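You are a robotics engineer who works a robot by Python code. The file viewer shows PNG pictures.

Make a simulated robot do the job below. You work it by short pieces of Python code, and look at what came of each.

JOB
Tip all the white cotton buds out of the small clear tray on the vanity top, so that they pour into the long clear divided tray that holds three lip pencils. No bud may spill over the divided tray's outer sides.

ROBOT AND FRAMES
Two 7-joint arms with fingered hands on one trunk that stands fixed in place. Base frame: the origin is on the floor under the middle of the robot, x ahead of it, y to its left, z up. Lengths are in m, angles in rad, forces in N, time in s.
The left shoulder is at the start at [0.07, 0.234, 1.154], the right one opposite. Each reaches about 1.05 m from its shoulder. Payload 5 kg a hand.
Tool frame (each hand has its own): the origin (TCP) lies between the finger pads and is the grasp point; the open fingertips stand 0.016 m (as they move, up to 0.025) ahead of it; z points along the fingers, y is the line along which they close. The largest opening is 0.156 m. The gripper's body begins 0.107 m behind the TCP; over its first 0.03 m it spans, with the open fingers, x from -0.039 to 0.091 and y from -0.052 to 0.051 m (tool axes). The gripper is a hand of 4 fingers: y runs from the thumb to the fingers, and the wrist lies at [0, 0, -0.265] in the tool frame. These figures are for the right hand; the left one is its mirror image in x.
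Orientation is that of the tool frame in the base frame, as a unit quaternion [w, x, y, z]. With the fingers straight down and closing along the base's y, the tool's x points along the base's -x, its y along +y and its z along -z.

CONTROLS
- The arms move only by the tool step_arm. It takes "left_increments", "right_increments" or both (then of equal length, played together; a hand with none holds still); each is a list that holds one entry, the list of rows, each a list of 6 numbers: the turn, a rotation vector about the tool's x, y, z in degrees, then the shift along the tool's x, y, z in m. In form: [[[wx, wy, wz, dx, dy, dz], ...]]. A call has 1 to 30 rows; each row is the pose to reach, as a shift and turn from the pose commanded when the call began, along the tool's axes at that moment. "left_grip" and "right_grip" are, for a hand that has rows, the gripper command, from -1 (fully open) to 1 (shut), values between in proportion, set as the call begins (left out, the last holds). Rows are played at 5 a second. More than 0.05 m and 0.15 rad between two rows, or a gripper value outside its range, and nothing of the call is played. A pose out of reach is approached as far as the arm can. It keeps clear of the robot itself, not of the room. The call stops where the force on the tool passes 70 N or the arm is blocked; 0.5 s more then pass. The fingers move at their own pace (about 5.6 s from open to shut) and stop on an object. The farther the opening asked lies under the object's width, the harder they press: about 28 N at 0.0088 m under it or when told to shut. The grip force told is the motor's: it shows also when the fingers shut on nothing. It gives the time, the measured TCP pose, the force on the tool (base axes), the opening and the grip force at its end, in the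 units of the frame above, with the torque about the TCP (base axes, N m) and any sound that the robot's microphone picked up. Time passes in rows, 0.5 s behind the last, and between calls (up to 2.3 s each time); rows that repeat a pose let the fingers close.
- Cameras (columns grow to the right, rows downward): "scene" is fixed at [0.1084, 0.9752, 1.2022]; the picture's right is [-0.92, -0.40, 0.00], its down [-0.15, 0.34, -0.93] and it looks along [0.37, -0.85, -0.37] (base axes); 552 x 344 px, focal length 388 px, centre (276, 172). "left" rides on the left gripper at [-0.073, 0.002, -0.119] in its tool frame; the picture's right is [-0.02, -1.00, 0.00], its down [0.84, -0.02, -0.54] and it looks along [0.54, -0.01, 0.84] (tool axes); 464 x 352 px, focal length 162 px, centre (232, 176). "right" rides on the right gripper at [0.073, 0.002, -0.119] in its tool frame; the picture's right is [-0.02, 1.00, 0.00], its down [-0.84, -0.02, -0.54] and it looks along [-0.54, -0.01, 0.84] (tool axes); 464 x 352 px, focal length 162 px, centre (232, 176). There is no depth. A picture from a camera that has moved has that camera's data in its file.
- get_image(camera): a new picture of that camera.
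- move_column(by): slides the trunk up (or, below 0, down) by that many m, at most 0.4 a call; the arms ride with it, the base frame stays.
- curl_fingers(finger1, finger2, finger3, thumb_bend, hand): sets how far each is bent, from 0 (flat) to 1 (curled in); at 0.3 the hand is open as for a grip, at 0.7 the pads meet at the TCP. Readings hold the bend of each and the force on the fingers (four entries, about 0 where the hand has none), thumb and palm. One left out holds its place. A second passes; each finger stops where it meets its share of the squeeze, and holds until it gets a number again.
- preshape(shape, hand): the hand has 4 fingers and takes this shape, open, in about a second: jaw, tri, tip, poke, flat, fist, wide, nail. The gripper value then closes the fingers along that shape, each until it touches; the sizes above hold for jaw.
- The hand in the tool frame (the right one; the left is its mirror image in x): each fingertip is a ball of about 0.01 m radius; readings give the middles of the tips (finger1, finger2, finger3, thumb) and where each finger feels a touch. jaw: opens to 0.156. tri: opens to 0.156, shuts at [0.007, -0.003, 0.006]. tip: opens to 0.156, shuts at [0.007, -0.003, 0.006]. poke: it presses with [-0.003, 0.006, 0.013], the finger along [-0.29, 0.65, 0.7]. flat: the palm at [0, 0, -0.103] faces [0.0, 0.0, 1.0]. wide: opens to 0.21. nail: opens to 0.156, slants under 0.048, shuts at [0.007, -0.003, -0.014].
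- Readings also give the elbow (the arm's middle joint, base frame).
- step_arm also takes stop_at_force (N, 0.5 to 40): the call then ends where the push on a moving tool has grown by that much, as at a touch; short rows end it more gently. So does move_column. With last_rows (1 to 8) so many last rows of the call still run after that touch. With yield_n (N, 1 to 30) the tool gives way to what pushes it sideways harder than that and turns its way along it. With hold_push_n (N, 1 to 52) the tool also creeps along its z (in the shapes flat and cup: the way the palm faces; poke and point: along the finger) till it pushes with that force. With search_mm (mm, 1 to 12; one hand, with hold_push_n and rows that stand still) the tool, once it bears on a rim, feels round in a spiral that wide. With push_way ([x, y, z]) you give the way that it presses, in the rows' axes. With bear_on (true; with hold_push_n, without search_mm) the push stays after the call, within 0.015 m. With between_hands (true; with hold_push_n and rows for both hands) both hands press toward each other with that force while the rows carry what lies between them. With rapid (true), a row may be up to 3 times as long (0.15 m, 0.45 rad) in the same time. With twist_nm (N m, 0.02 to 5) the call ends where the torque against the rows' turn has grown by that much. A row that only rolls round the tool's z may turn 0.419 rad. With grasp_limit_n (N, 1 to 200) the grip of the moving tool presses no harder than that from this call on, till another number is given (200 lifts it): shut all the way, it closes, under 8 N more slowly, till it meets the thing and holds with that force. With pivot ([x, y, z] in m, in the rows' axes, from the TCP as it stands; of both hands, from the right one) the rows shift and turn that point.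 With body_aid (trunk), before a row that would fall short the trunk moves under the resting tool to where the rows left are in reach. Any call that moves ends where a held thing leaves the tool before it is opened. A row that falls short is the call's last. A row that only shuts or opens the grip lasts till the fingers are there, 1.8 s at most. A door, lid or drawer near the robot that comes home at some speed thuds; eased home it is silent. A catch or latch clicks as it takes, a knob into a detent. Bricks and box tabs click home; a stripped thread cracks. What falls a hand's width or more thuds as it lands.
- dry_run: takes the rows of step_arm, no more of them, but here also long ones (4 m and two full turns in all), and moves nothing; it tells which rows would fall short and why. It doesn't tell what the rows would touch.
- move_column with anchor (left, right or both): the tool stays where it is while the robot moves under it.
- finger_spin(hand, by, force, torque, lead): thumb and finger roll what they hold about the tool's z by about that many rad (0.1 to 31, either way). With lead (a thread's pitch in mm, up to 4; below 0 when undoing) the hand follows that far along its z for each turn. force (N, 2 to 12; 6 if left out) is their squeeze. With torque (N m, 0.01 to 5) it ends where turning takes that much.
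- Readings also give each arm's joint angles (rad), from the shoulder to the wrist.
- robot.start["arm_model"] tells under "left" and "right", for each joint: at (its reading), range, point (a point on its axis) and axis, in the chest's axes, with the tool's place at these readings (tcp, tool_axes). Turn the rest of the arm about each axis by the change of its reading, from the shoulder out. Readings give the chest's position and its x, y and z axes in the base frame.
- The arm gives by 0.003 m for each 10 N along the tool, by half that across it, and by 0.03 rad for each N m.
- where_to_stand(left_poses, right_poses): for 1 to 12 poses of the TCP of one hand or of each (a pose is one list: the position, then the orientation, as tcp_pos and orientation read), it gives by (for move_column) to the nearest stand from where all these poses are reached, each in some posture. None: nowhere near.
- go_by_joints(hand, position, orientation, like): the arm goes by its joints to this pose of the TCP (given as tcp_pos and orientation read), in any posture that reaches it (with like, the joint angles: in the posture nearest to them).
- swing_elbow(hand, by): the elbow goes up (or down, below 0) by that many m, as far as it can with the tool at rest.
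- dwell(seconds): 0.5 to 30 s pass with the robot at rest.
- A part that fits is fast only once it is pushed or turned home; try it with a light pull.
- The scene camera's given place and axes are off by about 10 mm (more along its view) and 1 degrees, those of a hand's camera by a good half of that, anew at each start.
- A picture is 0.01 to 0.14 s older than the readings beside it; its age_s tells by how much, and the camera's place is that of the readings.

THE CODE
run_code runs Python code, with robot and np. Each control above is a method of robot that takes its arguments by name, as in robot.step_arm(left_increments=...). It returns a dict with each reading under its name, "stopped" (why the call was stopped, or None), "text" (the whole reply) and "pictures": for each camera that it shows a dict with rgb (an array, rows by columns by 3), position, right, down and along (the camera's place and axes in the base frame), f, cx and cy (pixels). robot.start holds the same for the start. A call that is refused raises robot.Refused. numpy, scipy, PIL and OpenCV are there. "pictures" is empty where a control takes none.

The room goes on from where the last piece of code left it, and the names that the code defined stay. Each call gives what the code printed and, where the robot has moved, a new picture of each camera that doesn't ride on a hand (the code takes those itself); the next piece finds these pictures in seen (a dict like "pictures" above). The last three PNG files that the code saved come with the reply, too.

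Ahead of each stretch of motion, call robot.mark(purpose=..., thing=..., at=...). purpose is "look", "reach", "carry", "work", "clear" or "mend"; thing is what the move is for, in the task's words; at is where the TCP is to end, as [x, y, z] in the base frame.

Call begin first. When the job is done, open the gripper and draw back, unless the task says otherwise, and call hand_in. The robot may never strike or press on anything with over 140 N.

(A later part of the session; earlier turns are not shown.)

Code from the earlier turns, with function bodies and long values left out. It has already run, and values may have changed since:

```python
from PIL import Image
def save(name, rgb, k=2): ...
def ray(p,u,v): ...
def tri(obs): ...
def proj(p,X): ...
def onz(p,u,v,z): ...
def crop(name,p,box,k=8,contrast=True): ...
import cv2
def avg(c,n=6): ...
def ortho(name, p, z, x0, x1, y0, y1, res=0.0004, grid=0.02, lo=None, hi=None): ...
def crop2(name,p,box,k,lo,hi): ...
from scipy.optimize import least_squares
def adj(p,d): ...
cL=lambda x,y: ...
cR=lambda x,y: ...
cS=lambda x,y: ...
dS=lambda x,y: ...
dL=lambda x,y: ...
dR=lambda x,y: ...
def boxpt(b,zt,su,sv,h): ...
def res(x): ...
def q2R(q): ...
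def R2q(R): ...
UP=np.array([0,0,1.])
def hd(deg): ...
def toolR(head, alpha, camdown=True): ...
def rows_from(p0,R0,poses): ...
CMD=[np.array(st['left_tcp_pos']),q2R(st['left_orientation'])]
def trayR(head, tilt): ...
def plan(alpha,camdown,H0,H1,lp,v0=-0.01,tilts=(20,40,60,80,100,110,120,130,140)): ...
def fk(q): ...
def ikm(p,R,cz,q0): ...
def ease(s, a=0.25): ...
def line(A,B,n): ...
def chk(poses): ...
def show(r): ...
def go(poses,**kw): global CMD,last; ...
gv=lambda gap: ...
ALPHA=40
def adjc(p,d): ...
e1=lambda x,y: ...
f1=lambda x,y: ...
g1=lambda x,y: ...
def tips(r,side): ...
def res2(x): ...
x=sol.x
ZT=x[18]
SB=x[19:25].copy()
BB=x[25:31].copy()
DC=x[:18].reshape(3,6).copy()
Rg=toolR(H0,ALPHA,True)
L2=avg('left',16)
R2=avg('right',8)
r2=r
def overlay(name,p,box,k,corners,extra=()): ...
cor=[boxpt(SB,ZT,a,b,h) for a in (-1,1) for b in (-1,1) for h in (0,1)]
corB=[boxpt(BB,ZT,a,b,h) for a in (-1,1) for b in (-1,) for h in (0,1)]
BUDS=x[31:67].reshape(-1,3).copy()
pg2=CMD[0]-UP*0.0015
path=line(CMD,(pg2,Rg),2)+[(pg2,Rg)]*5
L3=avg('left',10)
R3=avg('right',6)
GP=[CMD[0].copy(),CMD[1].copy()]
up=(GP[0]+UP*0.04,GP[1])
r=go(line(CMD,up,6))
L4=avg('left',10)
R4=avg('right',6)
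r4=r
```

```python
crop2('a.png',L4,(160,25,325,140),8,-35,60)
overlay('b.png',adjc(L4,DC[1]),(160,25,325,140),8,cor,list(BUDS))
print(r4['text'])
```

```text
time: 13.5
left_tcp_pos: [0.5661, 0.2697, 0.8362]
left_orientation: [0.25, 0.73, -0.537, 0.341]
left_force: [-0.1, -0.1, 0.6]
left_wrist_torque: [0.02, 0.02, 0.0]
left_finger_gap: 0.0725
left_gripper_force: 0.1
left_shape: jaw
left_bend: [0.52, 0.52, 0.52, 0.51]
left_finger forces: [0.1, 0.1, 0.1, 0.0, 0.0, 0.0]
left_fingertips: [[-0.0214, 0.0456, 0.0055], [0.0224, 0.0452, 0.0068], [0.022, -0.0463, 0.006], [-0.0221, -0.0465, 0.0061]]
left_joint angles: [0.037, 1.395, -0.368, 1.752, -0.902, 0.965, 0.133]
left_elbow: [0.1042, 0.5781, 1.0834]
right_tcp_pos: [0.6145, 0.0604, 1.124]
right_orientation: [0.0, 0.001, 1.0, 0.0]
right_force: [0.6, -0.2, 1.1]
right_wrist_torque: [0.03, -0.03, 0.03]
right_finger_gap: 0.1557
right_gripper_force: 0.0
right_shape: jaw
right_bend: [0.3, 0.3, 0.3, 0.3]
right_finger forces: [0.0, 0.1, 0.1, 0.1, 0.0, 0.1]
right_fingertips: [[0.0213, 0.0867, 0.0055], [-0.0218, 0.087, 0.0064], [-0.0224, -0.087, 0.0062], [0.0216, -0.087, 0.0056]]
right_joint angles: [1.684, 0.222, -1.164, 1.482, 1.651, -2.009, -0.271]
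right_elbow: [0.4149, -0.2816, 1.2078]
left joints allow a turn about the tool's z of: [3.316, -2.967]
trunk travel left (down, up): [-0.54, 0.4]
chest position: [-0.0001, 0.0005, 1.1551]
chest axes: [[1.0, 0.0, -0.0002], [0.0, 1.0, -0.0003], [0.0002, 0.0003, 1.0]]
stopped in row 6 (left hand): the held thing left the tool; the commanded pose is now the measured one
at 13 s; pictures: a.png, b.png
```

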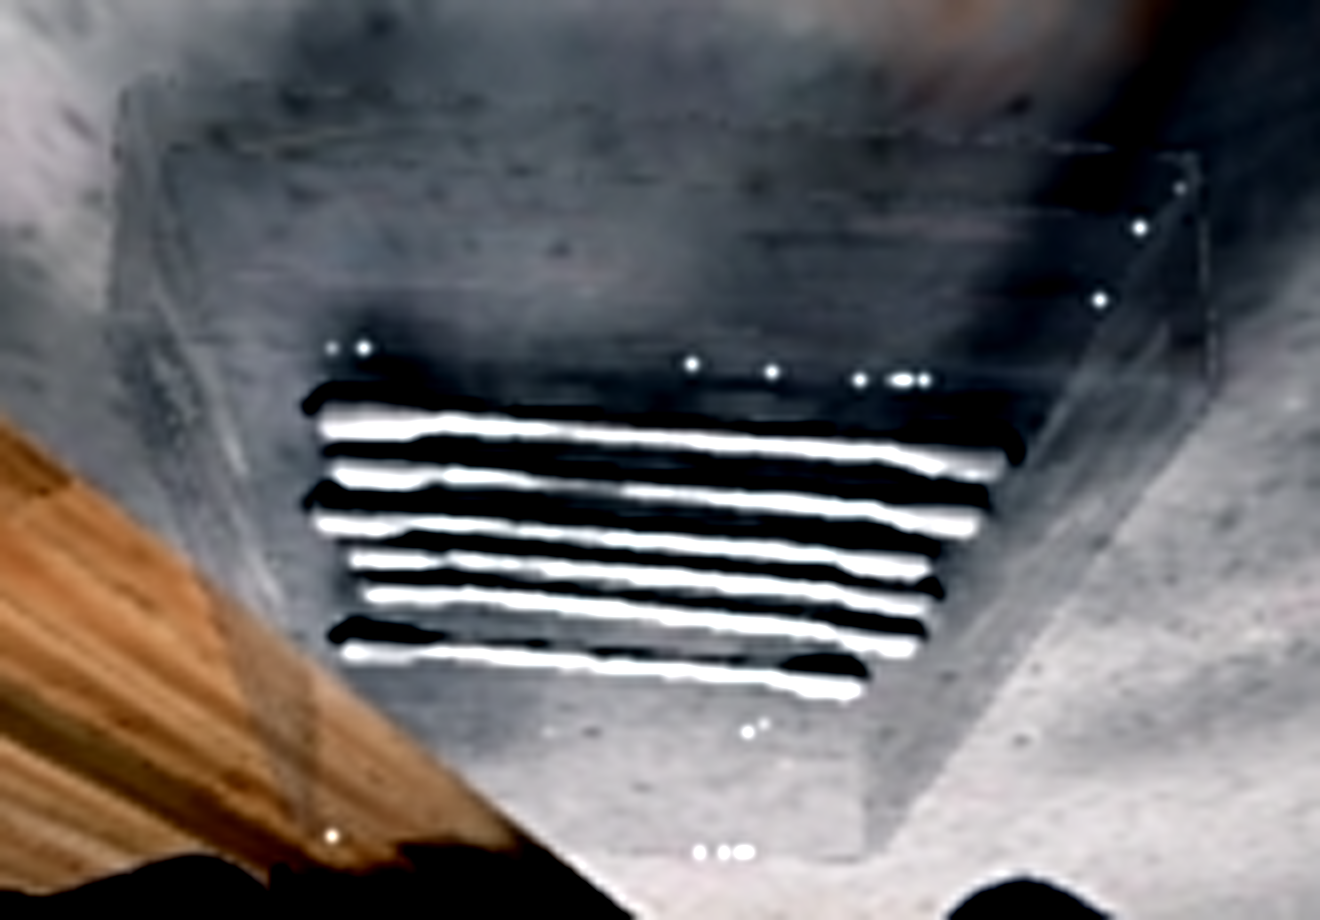

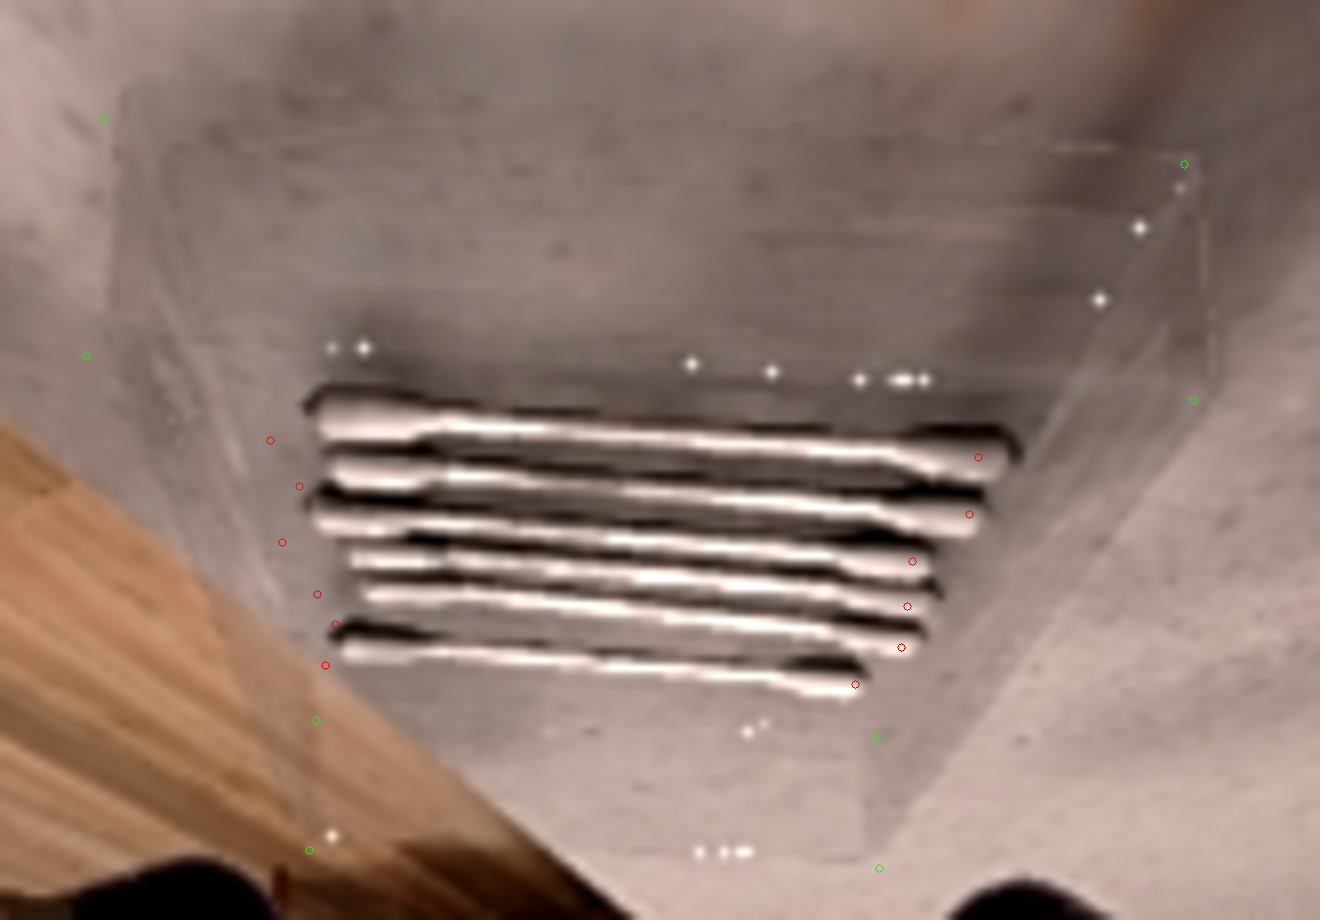

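```python
h4=lambda x,y:(160+x/8,25+y/8)
ob=[(-1,1,0,h4(125,80)),(1,1,0,h4(1200,152)),(-1,1,1,h4(103,322)),(1,1,1,h4(1222,392)),(-1,-1,1,h4(292,835)),(1,-1,1,h4(882,862))]
c4=adjc(L4,DC[1])
s=least_squares(lambda y:np.concatenate([proj(c4,boxpt(np.r_[y,SB[3:]],ZT,a,b,h))-uv for a,b,h,uv in ob]),SB[:3])
print(s.x,np.degrees(s.x[2]),s.fun.round(1))
SB0=SB.copy();SB=np.r_[s.x,SB[3:]]
H0=np.degrees(SB[2])+270
Rg=toolR(H0,ALPHA,True);SC=np.array([SB[0],SB[1],ZT])
pg=SC+hd(H0)*-0.001+UP*0.0118-Rg@np.array([-0.022,0,0.0065])
CMD[1]=GP[1].copy()
path=line(CMD,(pg,Rg),14);print(chk(path),pg)
robot.mark(purpose='mend',thing='small clear tray of cotton buds',at=[float(v) for v in pg])
r=go(path,stop_at_force=5,left_grip=gv(0.102),grasp_limit_n=200)
L5=avg('left',10);r5=r
crop('a.png',L5,(150,80,325,200),7)
print(tips(r,'left'))
```

```text
[0.563  0.2779 0.2741] 15.704509812119484 [-1.1 -0.1  1.6  0.7 -0.6  0.3  0.1  0.3  1.   0.8 -0.9  0.5]
(np.float64(0.0039), 0.0028) [0.5652 0.27   0.7955]
stopped None
time 17.0
left_tcp_pos [0.5654, 0.2713, 0.7951]
left_orientation [0.256, 0.722, -0.548, 0.337]
left_force [-0.1, -0.4, 0.9]
left_wrist_torque [-0.01, -0.01, 0.01]
left_finger_gap 0.0996
left_gripper_force 0.0
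left_bend [0.44, 0.44, 0.44, 0.45]
left_finger forces [0.0, 0.1, 0.0, 0.1, 0.1, 0.2]
left_fingertips [[-0.0221, 0.0596, 0.0059], [0.0214, 0.06, 0.0078], [0.0218, -0.0601, 0.0065], [-0.022, -0.0613, 0.0068]]
left_joint angles [0.072, 1.302, -0.426, 1.681, -0.962, 0.995, 0.077]
left_elbow [0.1057, 0.5683, 1.0506]
chest position [-0.0001, 0.0005, 1.1551]
left joints allow a turn about the tool's z of [3.142, -2.967]
off [ 0.0002  0.0013 -0.0004] [-0.0588  0.0021 -0.11  ]
left diff 11.157362281217345
[[0.5054 0.2646 0.7744]
 [0.5129 0.2362 0.8065]
 [0.6284 0.2692 0.8076]
 [0.622  0.2964 0.7738]]
at 17 s; pictures: scene, a.png
```

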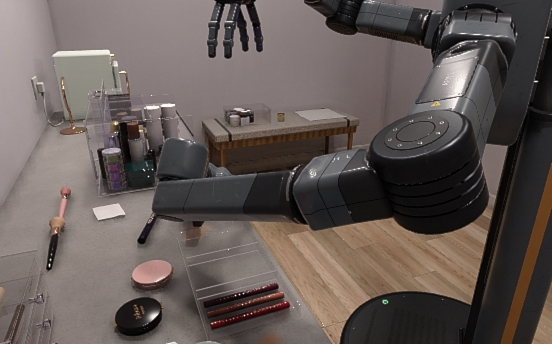

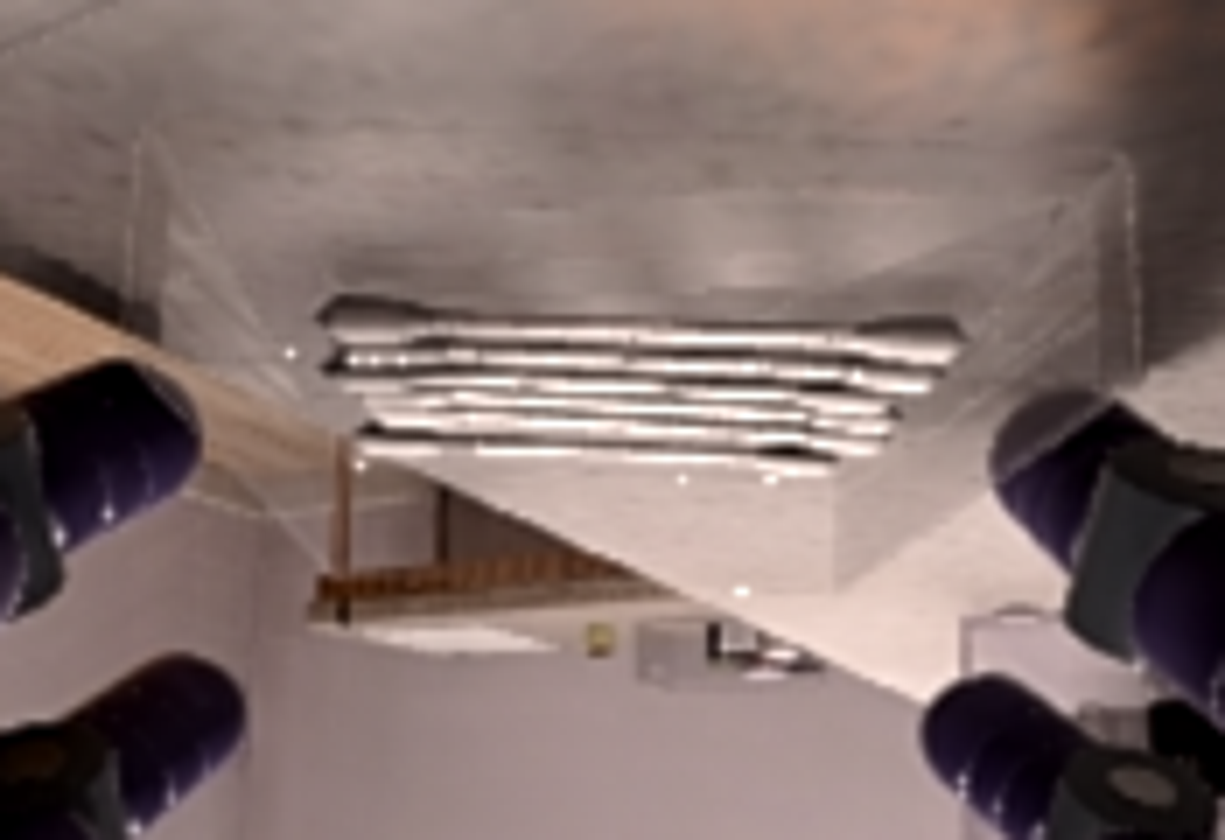

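```python
r=robot.curl_fingers(finger1=0.62,thumb_bend=0.62,hand='left');show(r)
L6=avg('left',10);r6=r
crop('a.png',L6,(150,80,325,200),7)
```

```text
stopped None
time 18.1
left_tcp_pos [0.5652, 0.2712, 0.7953]
left_orientation [0.256, 0.722, -0.548, 0.337]
left_force [-0.1, 0.3, -0.5]
left_wrist_torque [-0.01, 0.02, 0.01]
left_finger_gap 0.088
left_gripper_force 18.4
left_bend [0.4, 0.44, 0.44, 0.58]
left_finger forces [17.8, 0.1, 0.0, 0.0, 18.1, 0.1]
left_fingertips [[-0.0216, 0.0683, 0.0063], [0.0214, 0.06, 0.0078], [0.0218, -0.0601, 0.0065], [-0.0217, -0.0348, 0.0073]]
left_joint angles [0.072, 1.302, -0.426, 1.681, -0.962, 0.995, 0.077]
left_elbow [0.1076, 0.5704, 1.0506]
chest position [-0.0002, 0.0005, 1.1551]
left_mean force [0.16, -0.07, 0.35]
left_touch [[-0.022, 0.0603, 0.0061], None, None, [-0.0217, -0.0291, 0.0077]]
right_mean force [-0.12, -0.26, 0.07]
left diff 0.8633057405956113
at 18 s; pictures: scene, a.png
```

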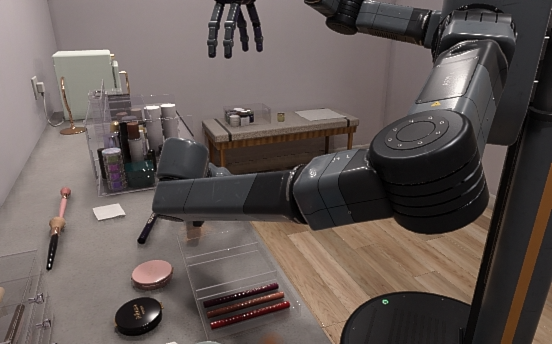

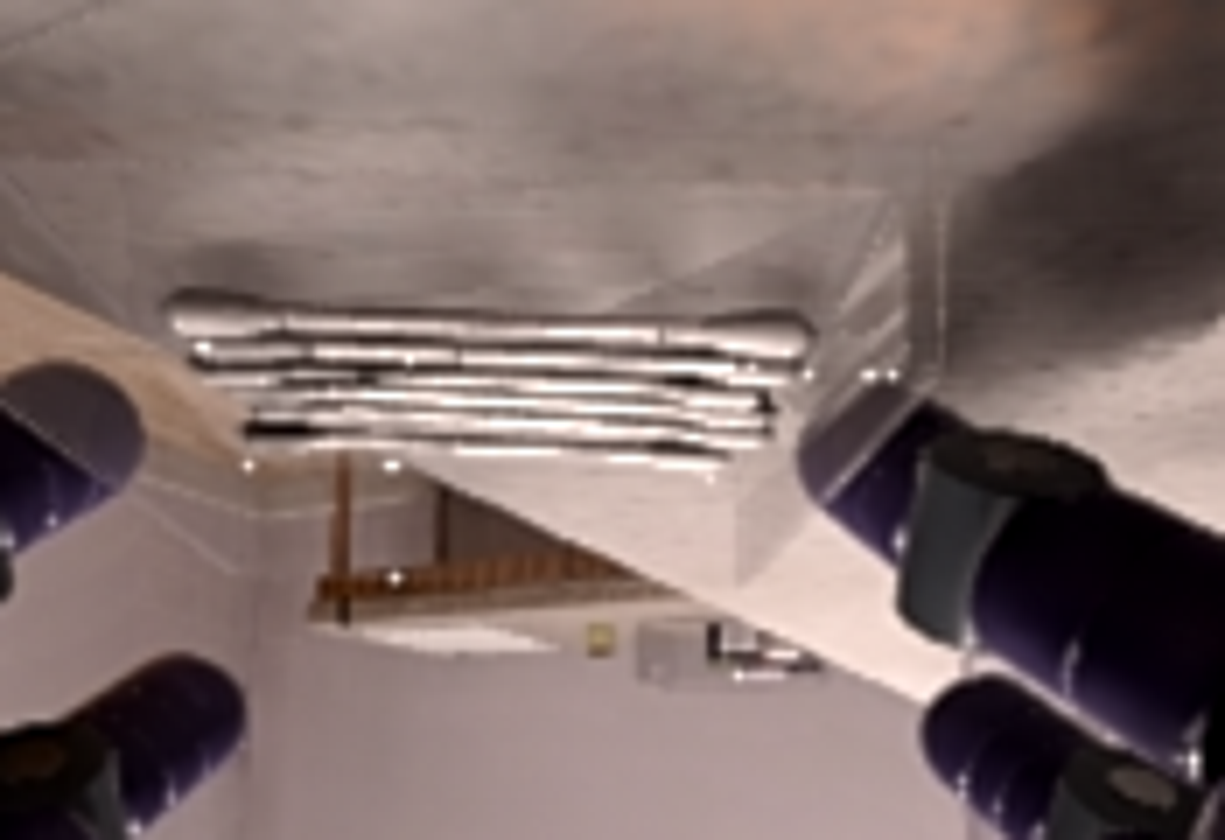

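```python
GP=[CMD[0].copy(),CMD[1].copy()]
up=(GP[0]+UP*0.012,GP[1])
robot.mark(purpose='carry',thing='small clear tray of cotton buds',at=[float(v) for v in up[0]])
r=go(line(CMD,up,4))
L7=avg('left',10);r7=r
crop('a.png',L7,(120,80,325,200),6);crop('b.png',L6,(120,80,325,200),6)
```

```text
stopped None
time 19.2
left_tcp_pos [0.5661, 0.2721, 0.8077]
left_orientation [0.255, 0.722, -0.547, 0.337]
left_force [0.2, 0.0, -0.4]
left_wrist_torque [0.01, -0.01, 0.02]
left_finger_gap 0.088
left_gripper_force 18.5
left_bend [0.39, 0.44, 0.44, 0.59]
left_finger forces [18.3, 0.0, 0.0, 0.0, 18.3, 0.0]
left_fingertips [[-0.0224, 0.0691, 0.0048], [0.0214, 0.06, 0.0078], [0.0218, -0.0601, 0.0065], [-0.0213, -0.0343, 0.0065]]
left_joint angles [0.07, 1.325, -0.412, 1.698, -0.948, 0.997, 0.091]
left_elbow [0.1079, 0.5726, 1.0581]
chest position [-0.0001, 0.0004, 1.1551]
left_touch [[-0.0218, 0.0635, 0.0045], None, None, [-0.0217, -0.0265, 0.0067]]
left joints allow a turn about the tool's z of [3.142, -2.967]
off [0.0009 0.0021 0.0002] [-0.0146 -0.0314  0.0113]
left diff 4.465182536572623
at 19 s; pictures: scene, a.png, b.png
```

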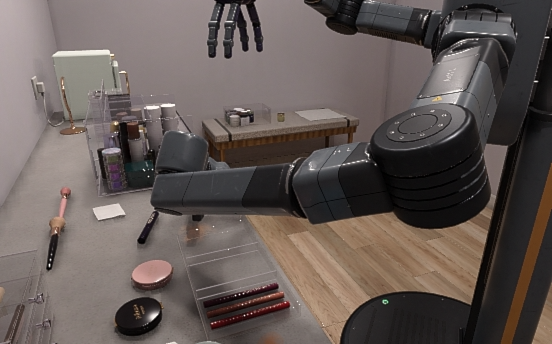

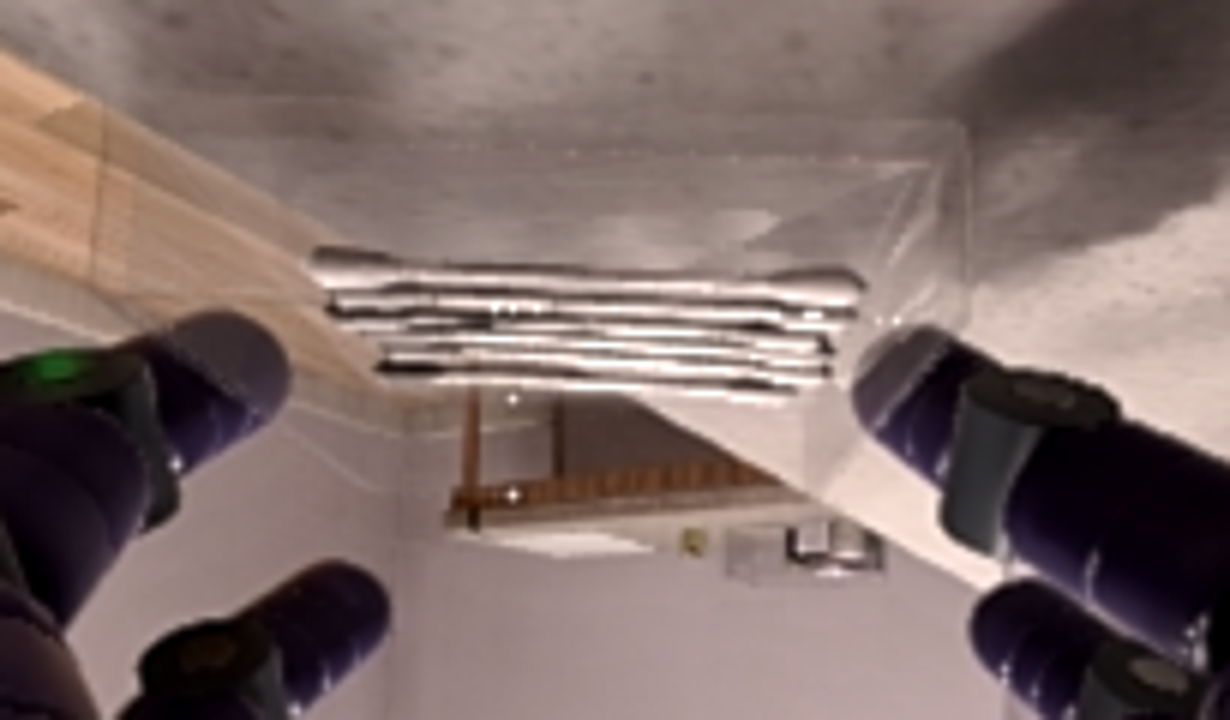

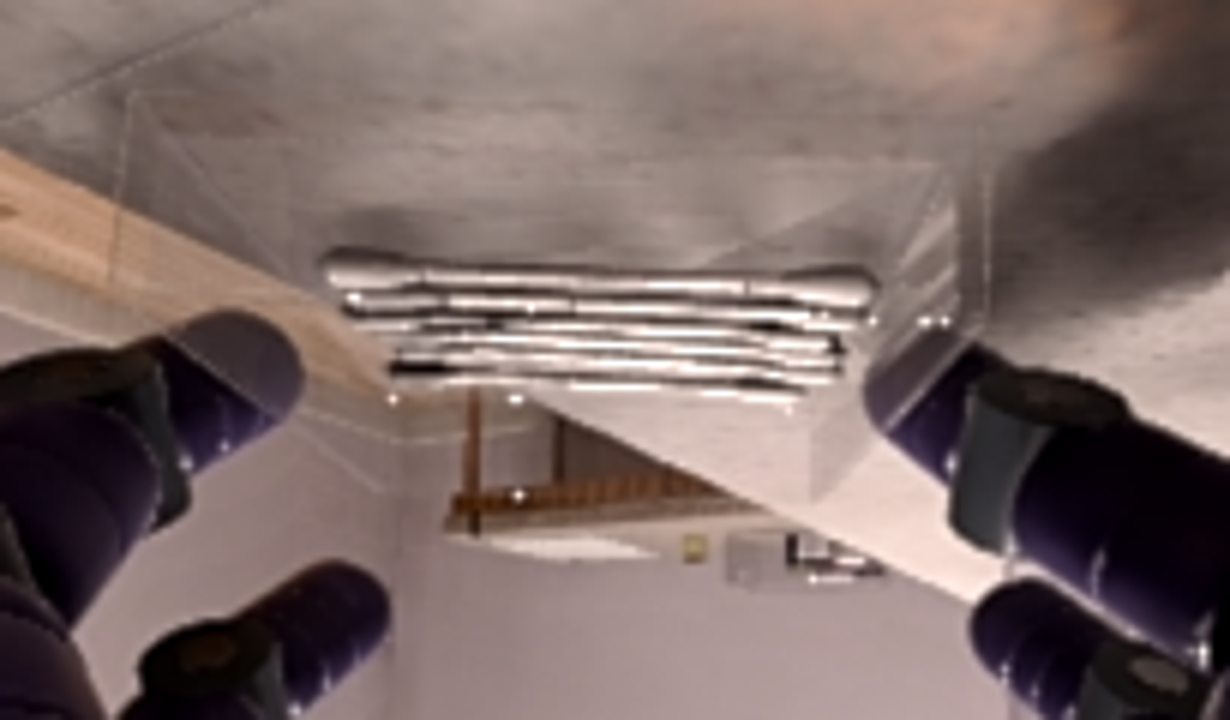

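```python
OFF=np.array([0.0004,0.0014,0.0])
T0=trayR(H0,0)
SCg=SC+Rg[:,1]*0.0175                     # tray centre as it was held on the top
lip0=SCg+T0@np.array([0,SB[4]/2,SB[5]])
rel_p=T0.T@(GP[0]+OFF-lip0);rel_R=T0.T@GP[1]
def pose(l,h,t):
    T=trayR(h,t);return (l+T@rel_p-OFF,T@rel_R)
BC=np.array([BB[0],BB[1],ZT]);H1=np.degrees(BB[2])+270
LP=BC+hd(H1)*-0.018
def lipz(t): return 0.033+0.028*(1-np.clip(t/100,0,1)**1.7)
sm=lambda s:(lambda s:s*s*(3-2*s))(np.clip(s,0,1))
def carry(n=18,t1=45):
    out=[]
    for i in range(1,n+1):
        s=i/n;a=sm((s-0.1)/0.9);t=t1*sm((s-0.35)/0.65)
        l=lip0+(LP-lip0)*a;l[2]=ZT+(SB[5]+0.012)+(lipz(t)-SB[5]-0.012)*sm(s/0.25)
        out.append((l,H0+(H1-H0)*a,t))
    return out
def lowest(l,h,t):
    T=trayR(h,t);C=np.array([l+T@np.array([a*SB[3]/2,b*SB[4],c*SB[5]]) for a in(-1,1) for b in (0,-1) for c in (0,-1)])
    p,R=pose(l,h,t);F=p+np.array(r7['left_fingertips'])@R.T
    return round(C[:,2].min()-ZT,3),round(((C-BC)@hd(H1)).min()-BB[4]/2,3),round(F[:,2].min()-0.01-ZT,3)
cp=carry()
for c in cp: print(np.round(c[0],3),round(c[1]),round(c[2]),lowest(*c))
pp=[(LP+UP*lipz(t),H1,t) for t in (55,65,75,85,95,100,105,110,115,120,125,130)]
for c in pp: print(round(c[2]),lowest(*c))
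path=[pose(*c) for c in cp];print(chk(path))
print(robot.dry_run(left_increments=[rows_from(*CMD,path+[pose(*c) for c in pp])])['text'])
```

```text
[0.559 0.226 0.799] 286 0 (np.float64(0.016), np.float64(0.022), np.float64(0.018))
[0.559 0.227 0.807] 286 0 (np.float64(0.024), np.float64(0.022), np.float64(0.026))
[0.557 0.231 0.816] 286 0 (np.float64(0.033), np.float64(0.017), np.float64(0.035))
[0.552 0.24  0.823] 287 0 (np.float64(0.039), np.float64(0.007), np.float64(0.041))
[0.544 0.253 0.824] 289 0 (np.float64(0.04), np.float64(-0.008), np.float64(0.042))
[0.534 0.27  0.824] 291 0 (np.float64(0.04), np.float64(-0.027), np.float64(0.042))
[0.522 0.29  0.824] 293 0 (np.float64(0.04), np.float64(-0.05), np.float64(0.043))
[0.51  0.312 0.824] 295 3 (np.float64(0.04), np.float64(-0.075), np.float64(0.045))
[0.496 0.336 0.823] 298 6 (np.float64(0.04), np.float64(-0.101), np.float64(0.048))
[0.482 0.36  0.823] 301 11 (np.float64(0.04), np.float64(-0.128), np.float64(0.051))
[0.468 0.384 0.822] 303 16 (np.float64(0.04), np.float64(-0.154), np.float64(0.055))
[0.454 0.407 0.822] 306 22 (np.float64(0.039), np.float64(-0.178), np.float64(0.059))
[0.442 0.429 0.821] 308 27 (np.float64(0.039), np.float64(-0.199), np.float64(0.063))
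[0.43  0.448 0.819] 311 33 (np.float64(0.039), np.float64(-0.216), np.float64(0.067))
[0.421 0.464 0.818] 312 38 (np.float64(0.039), np.float64(-0.23), np.float64(0.07))
[0.414 0.477 0.817] 314 42 (np.float64(0.039), np.float64(-0.24), np.float64(0.072))
[0.409 0.485 0.817] 315 44 (np.float64(0.039), np.float64(-0.246), np.float64(0.073))
[0.407 0.488 0.816] 315 45 (np.float64(0.039), np.float64(-0.248), np.float64(0.073))
55 (np.float64(0.039), np.float64(-0.238), np.float64(0.072))
65 (np.float64(0.039), np.float64(-0.225), np.float64(0.067))
75 (np.float64(0.038), np.float64(-0.21), np.float64(0.061))
85 (np.float64(0.038), np.float64(-0.194), np.float64(0.054))
95 (np.float64(0.035), np.float64(-0.186), np.float64(0.045))
100 (np.float64(0.033), np.float64(-0.185), np.float64(0.04))
105 (np.float64(0.033), np.float64(-0.185), np.float64(0.038))
110 (np.float64(0.033), np.float64(-0.184), np.float64(0.036))
115 (np.float64(0.033), np.float64(-0.184), np.float64(0.033))
120 (np.float64(0.033), np.float64(-0.183), np.float64(0.03))
125 (np.float64(0.033), np.float64(-0.182), np.float64(0.027))
130 (np.float64(0.033), np.float64(-0.181), np.float64(0.025))
(np.float64(0.0276), 0.1091)
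left hand would fall short: row 29, 30 (row 29: joint 1, 2 at its end (1 is at the shoulder); short by 0.007 m and 0.122 rad; another posture of the arm reaches the last pose; with body_aid the robot looks for a place from which the rows are in reach)
left fingertips at the last pose, as now bent (base frame): [[0.39, 0.432, 0.841], [0.401, 0.434, 0.797], [0.486, 0.519, 0.797], [0.462, 0.506, 0.841]]
at 19 s; pictures: scene
```

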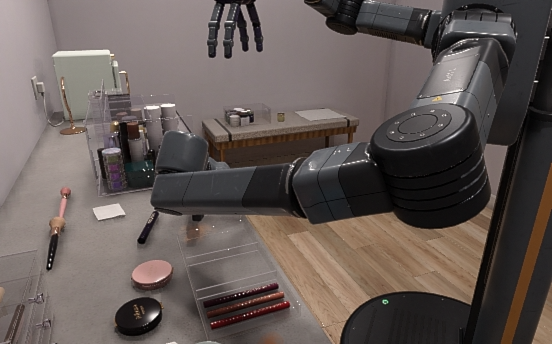

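```python
cp=carry(18,25);path=[pose(*c) for c in cp];print(chk(path))
robot.mark(purpose='carry',thing='small clear tray of cotton buds',at=[float(v) for v in path[-1][0]])
r=go(path)
L8=avg('left',6);S8=avg('scene',2);r8=r
save('a.png',L8['rgb'],3);crop('b.png',S8,(140,170,320,344),6)
```

```text
(np.float64(0.0282), 0.0715)
stopped None
time 23.3
left_tcp_pos [0.3965, 0.5226, 0.8502]
left_orientation [0.082, 0.902, -0.374, 0.201]
left_force [-0.1, -0.5, -0.4]
left_wrist_torque [-0.03, -0.03, -0.01]
left_finger_gap 0.0877
left_gripper_force 17.6
left_bend [0.39, 0.44, 0.44, 0.59]
left_finger forces [18.3, 0.1, 0.1, 0.1, 18.2, 0.0]
left_fingertips [[-0.0224, 0.0691, 0.0048], [0.0214, 0.06, 0.0078], [0.0218, -0.0601, 0.0065], [-0.0218, -0.0326, 0.0069]]
left_joint angles [0.19, 2.417, -1.15, 2.1, -0.087, 0.609, -0.321]
left_elbow [0.0364, 0.4892, 1.3949]
chest position [-0.0004, 0.0005, 1.1547]
left_touch [[-0.0225, 0.0635, 0.0052], None, None, [-0.0218, -0.0272, 0.0067]]
left joints allow a turn about the tool's z of [3.316, -3.665]
off [-0.0001 -0.0001  0.0009] [ 0.0503 -0.1457 -0.0675]
left diff 4.737832255747127
scene diff 0.8021201971688574
at 23 s; pictures: scene, a.png, b.png
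```

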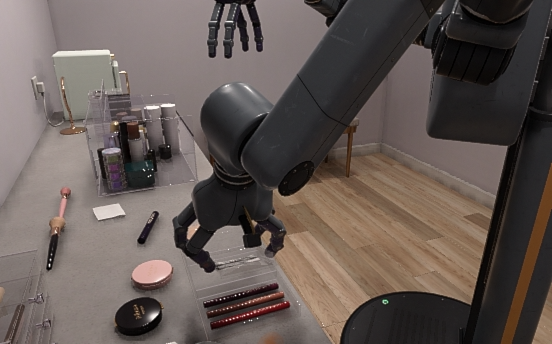

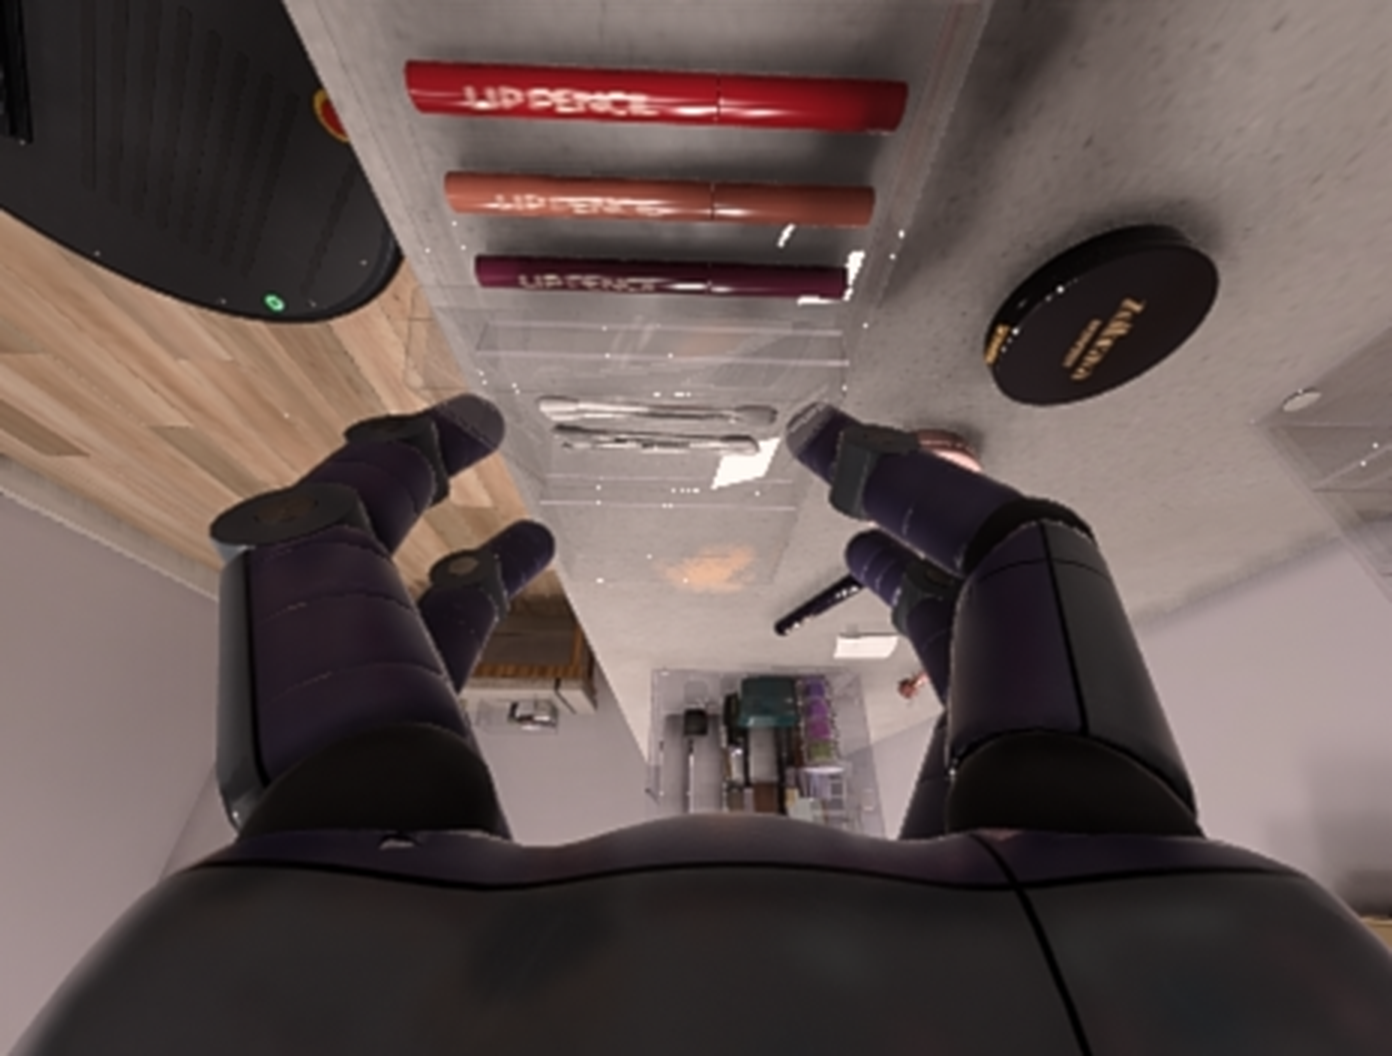

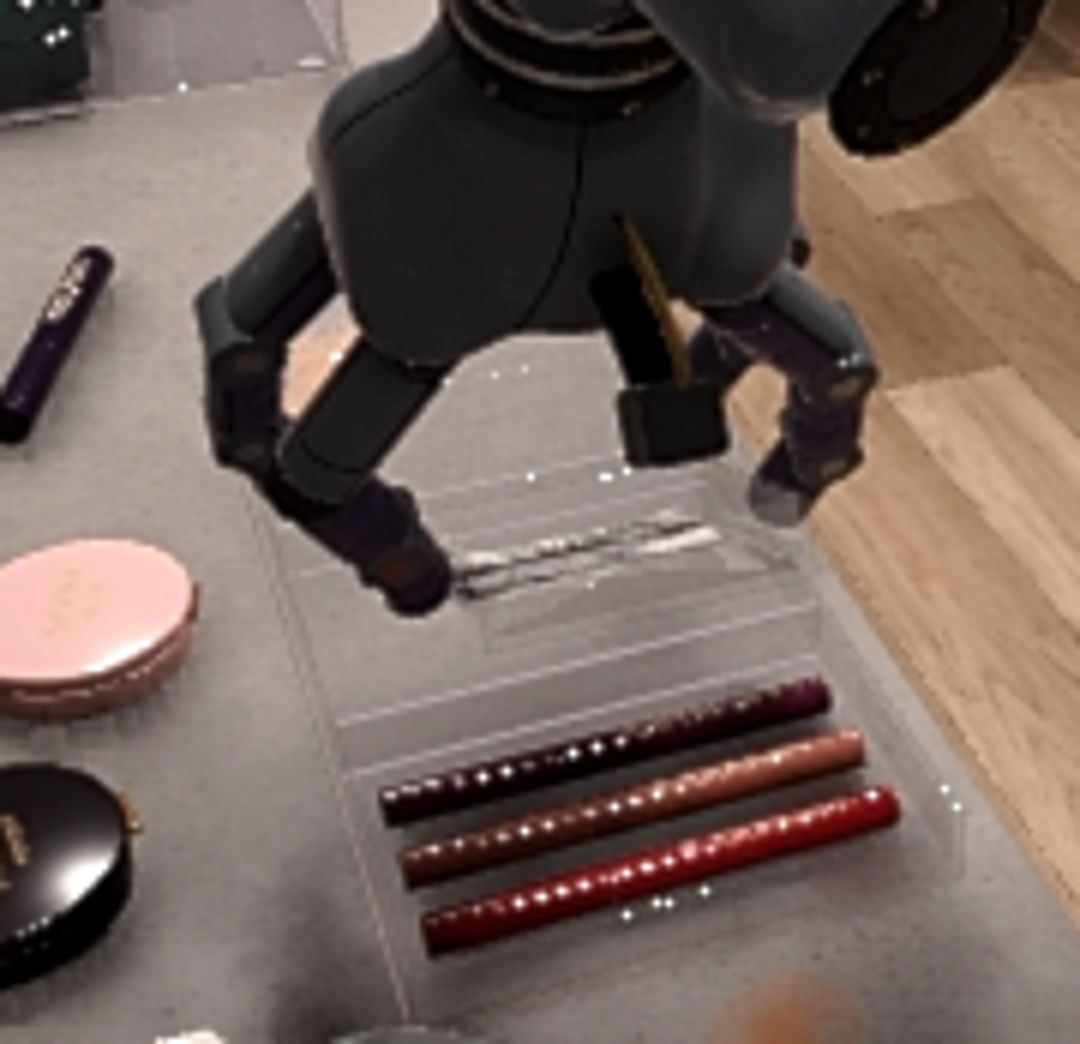

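```python
def traycorners(r):
    R=q2R(r['left_orientation']);T=R@rel_R.T;l=np.array(r['left_tcp_pos'])-T@rel_p
    return [l+T@np.array([a*SB[3]/2,b*SB[4],c*SB[5]]) for a in(-1,1) for b in (0,-1) for c in (0,-1)]
div=[boxpt(BB,ZT,a,b,h) for a in(-1,1) for b in(-1,-1/3,1/3,1) for h in (0,1)]
overlay('a.png',adjc(L8,DC[1]),(120,70,325,205),6,traycorners(r8),div)
def pour(t0,t1,n):
    return [(LP+UP*lipz(t),H1,t) for t in t0+(t1-t0)*ease(np.arange(1,n+1)/n,0.15)]
ts=[27,31,36,42,48,54,60,66,71,76,80,84,87.5,91,94,97,100,103,106,109,112,114,115]
pp=[(LP+UP*lipz(t),H1,t) for t in ts]
path=[pose(*c) for c in pp];print(chk(path))
print(robot.dry_run(left_increments=[rows_from(*CMD,path+[pose(LP+UP*lipz(t),H1,t) for t in (118,121,124,127)])])['text'])
```

```text
(np.float64(0.0046), 0.1047)
left hand would fall short: row 25, 26, 27 (row 25: joint 1, 2 at its end (1 is at the shoulder); short by 0.003 m and 0.052 rad; another posture of the arm reaches the last pose; with body_aid the robot looks for a place from which the rows are in reach)
left fingertips at the last pose, as now bent (base frame): [[0.389, 0.433, 0.842], [0.401, 0.434, 0.799], [0.486, 0.519, 0.799], [0.46, 0.507, 0.842]]
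at 23 s; pictures: scene, a.png
```

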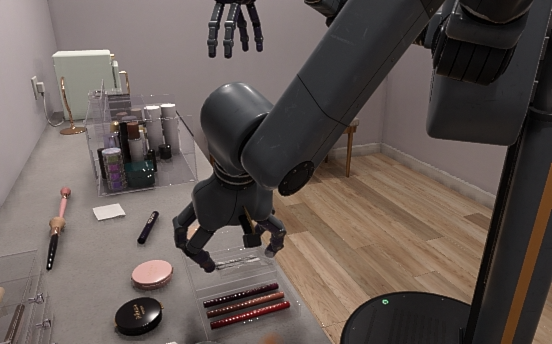

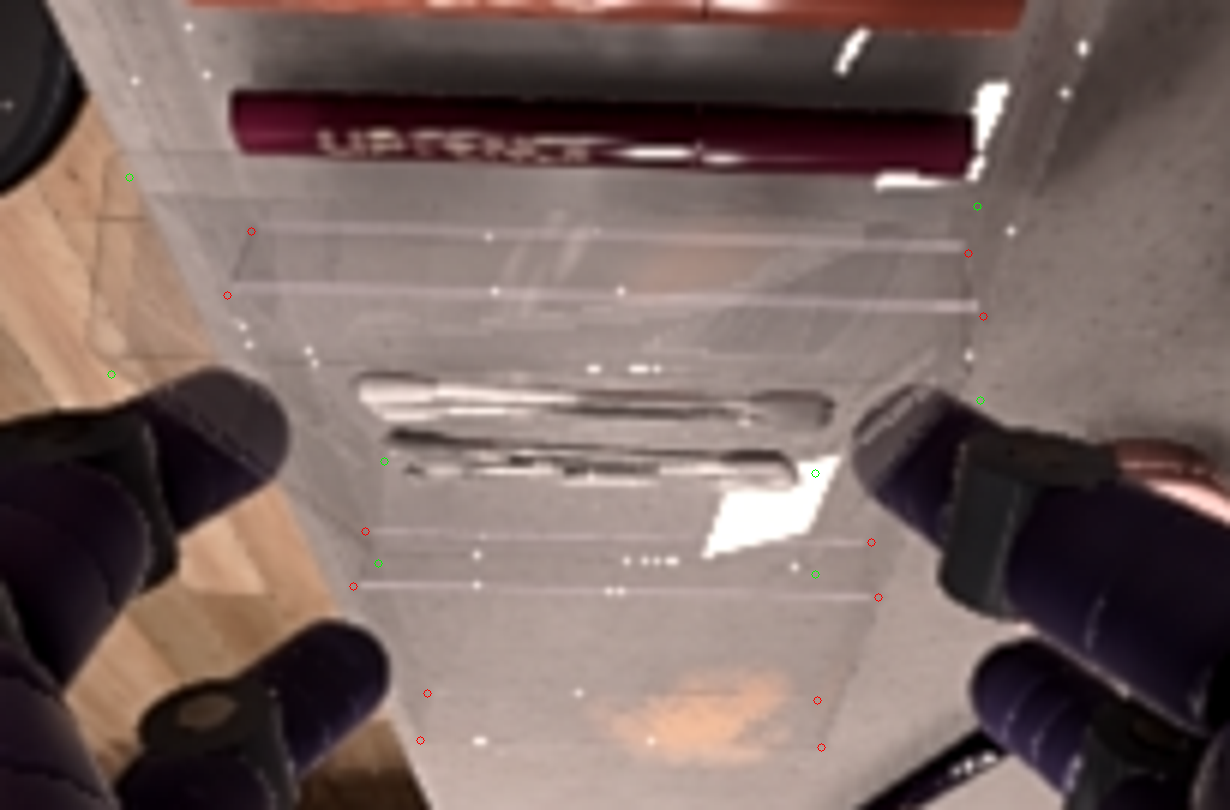

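```python
LP0=LP.copy();LP=LP0+0.003*hd(45)
pp=[(LP0+(LP-LP0)*sm((t-25)/40)+UP*lipz(t),H1,t) for t in ts]
path=[pose(*c) for c in pp]
robot.mark(purpose='work',thing='pour the cotton buds into the long clear divided tray',at=[float(v) for v in path[-1][0]])
r=go(path)
L9=avg('left',8);S9=avg('scene',2);r9=r
save('a.png',L9['rgb'],3);crop('b.png',S9,(140,170,320,344),6)
```

```text
stopped None
time 28.4
left_tcp_pos [0.4432, 0.4819, 0.8283]
left_orientation [-0.205, 0.78, -0.321, -0.497]
left_force [0.4, -0.3, -1.2]
left_wrist_torque [-0.02, -0.02, -0.01]
left_finger_gap 0.0877
left_gripper_force 18.5
left_bend [0.39, 0.44, 0.44, 0.59]
left_finger forces [18.3, 0.1, 0.1, 0.0, 18.3, 0.1]
left_fingertips [[-0.0224, 0.0691, 0.0048], [0.0214, 0.06, 0.0078], [0.0218, -0.0601, 0.0065], [-0.0218, -0.0326, 0.0069]]
left_joint angles [-1.117, 2.56, 0.297, 1.447, -1.302, 1.791, 1.218]
left_elbow [0.3514, 0.4197, 1.2605]
chest position [0.0012, -0.0001, 1.1555]
left_touch [[-0.0223, 0.0631, 0.0053], None, None, [-0.0225, -0.0269, 0.0074]]
left joints allow a turn about the tool's z of [4.189, -1.745]
off [0.0013 0.0002 0.    ] [ 0.0478 -0.0109  0.1783]
left diff 1.7226603317659352
scene diff 0.8006403774856757
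at 28 s; pictures: scene, a.png, b.png
```

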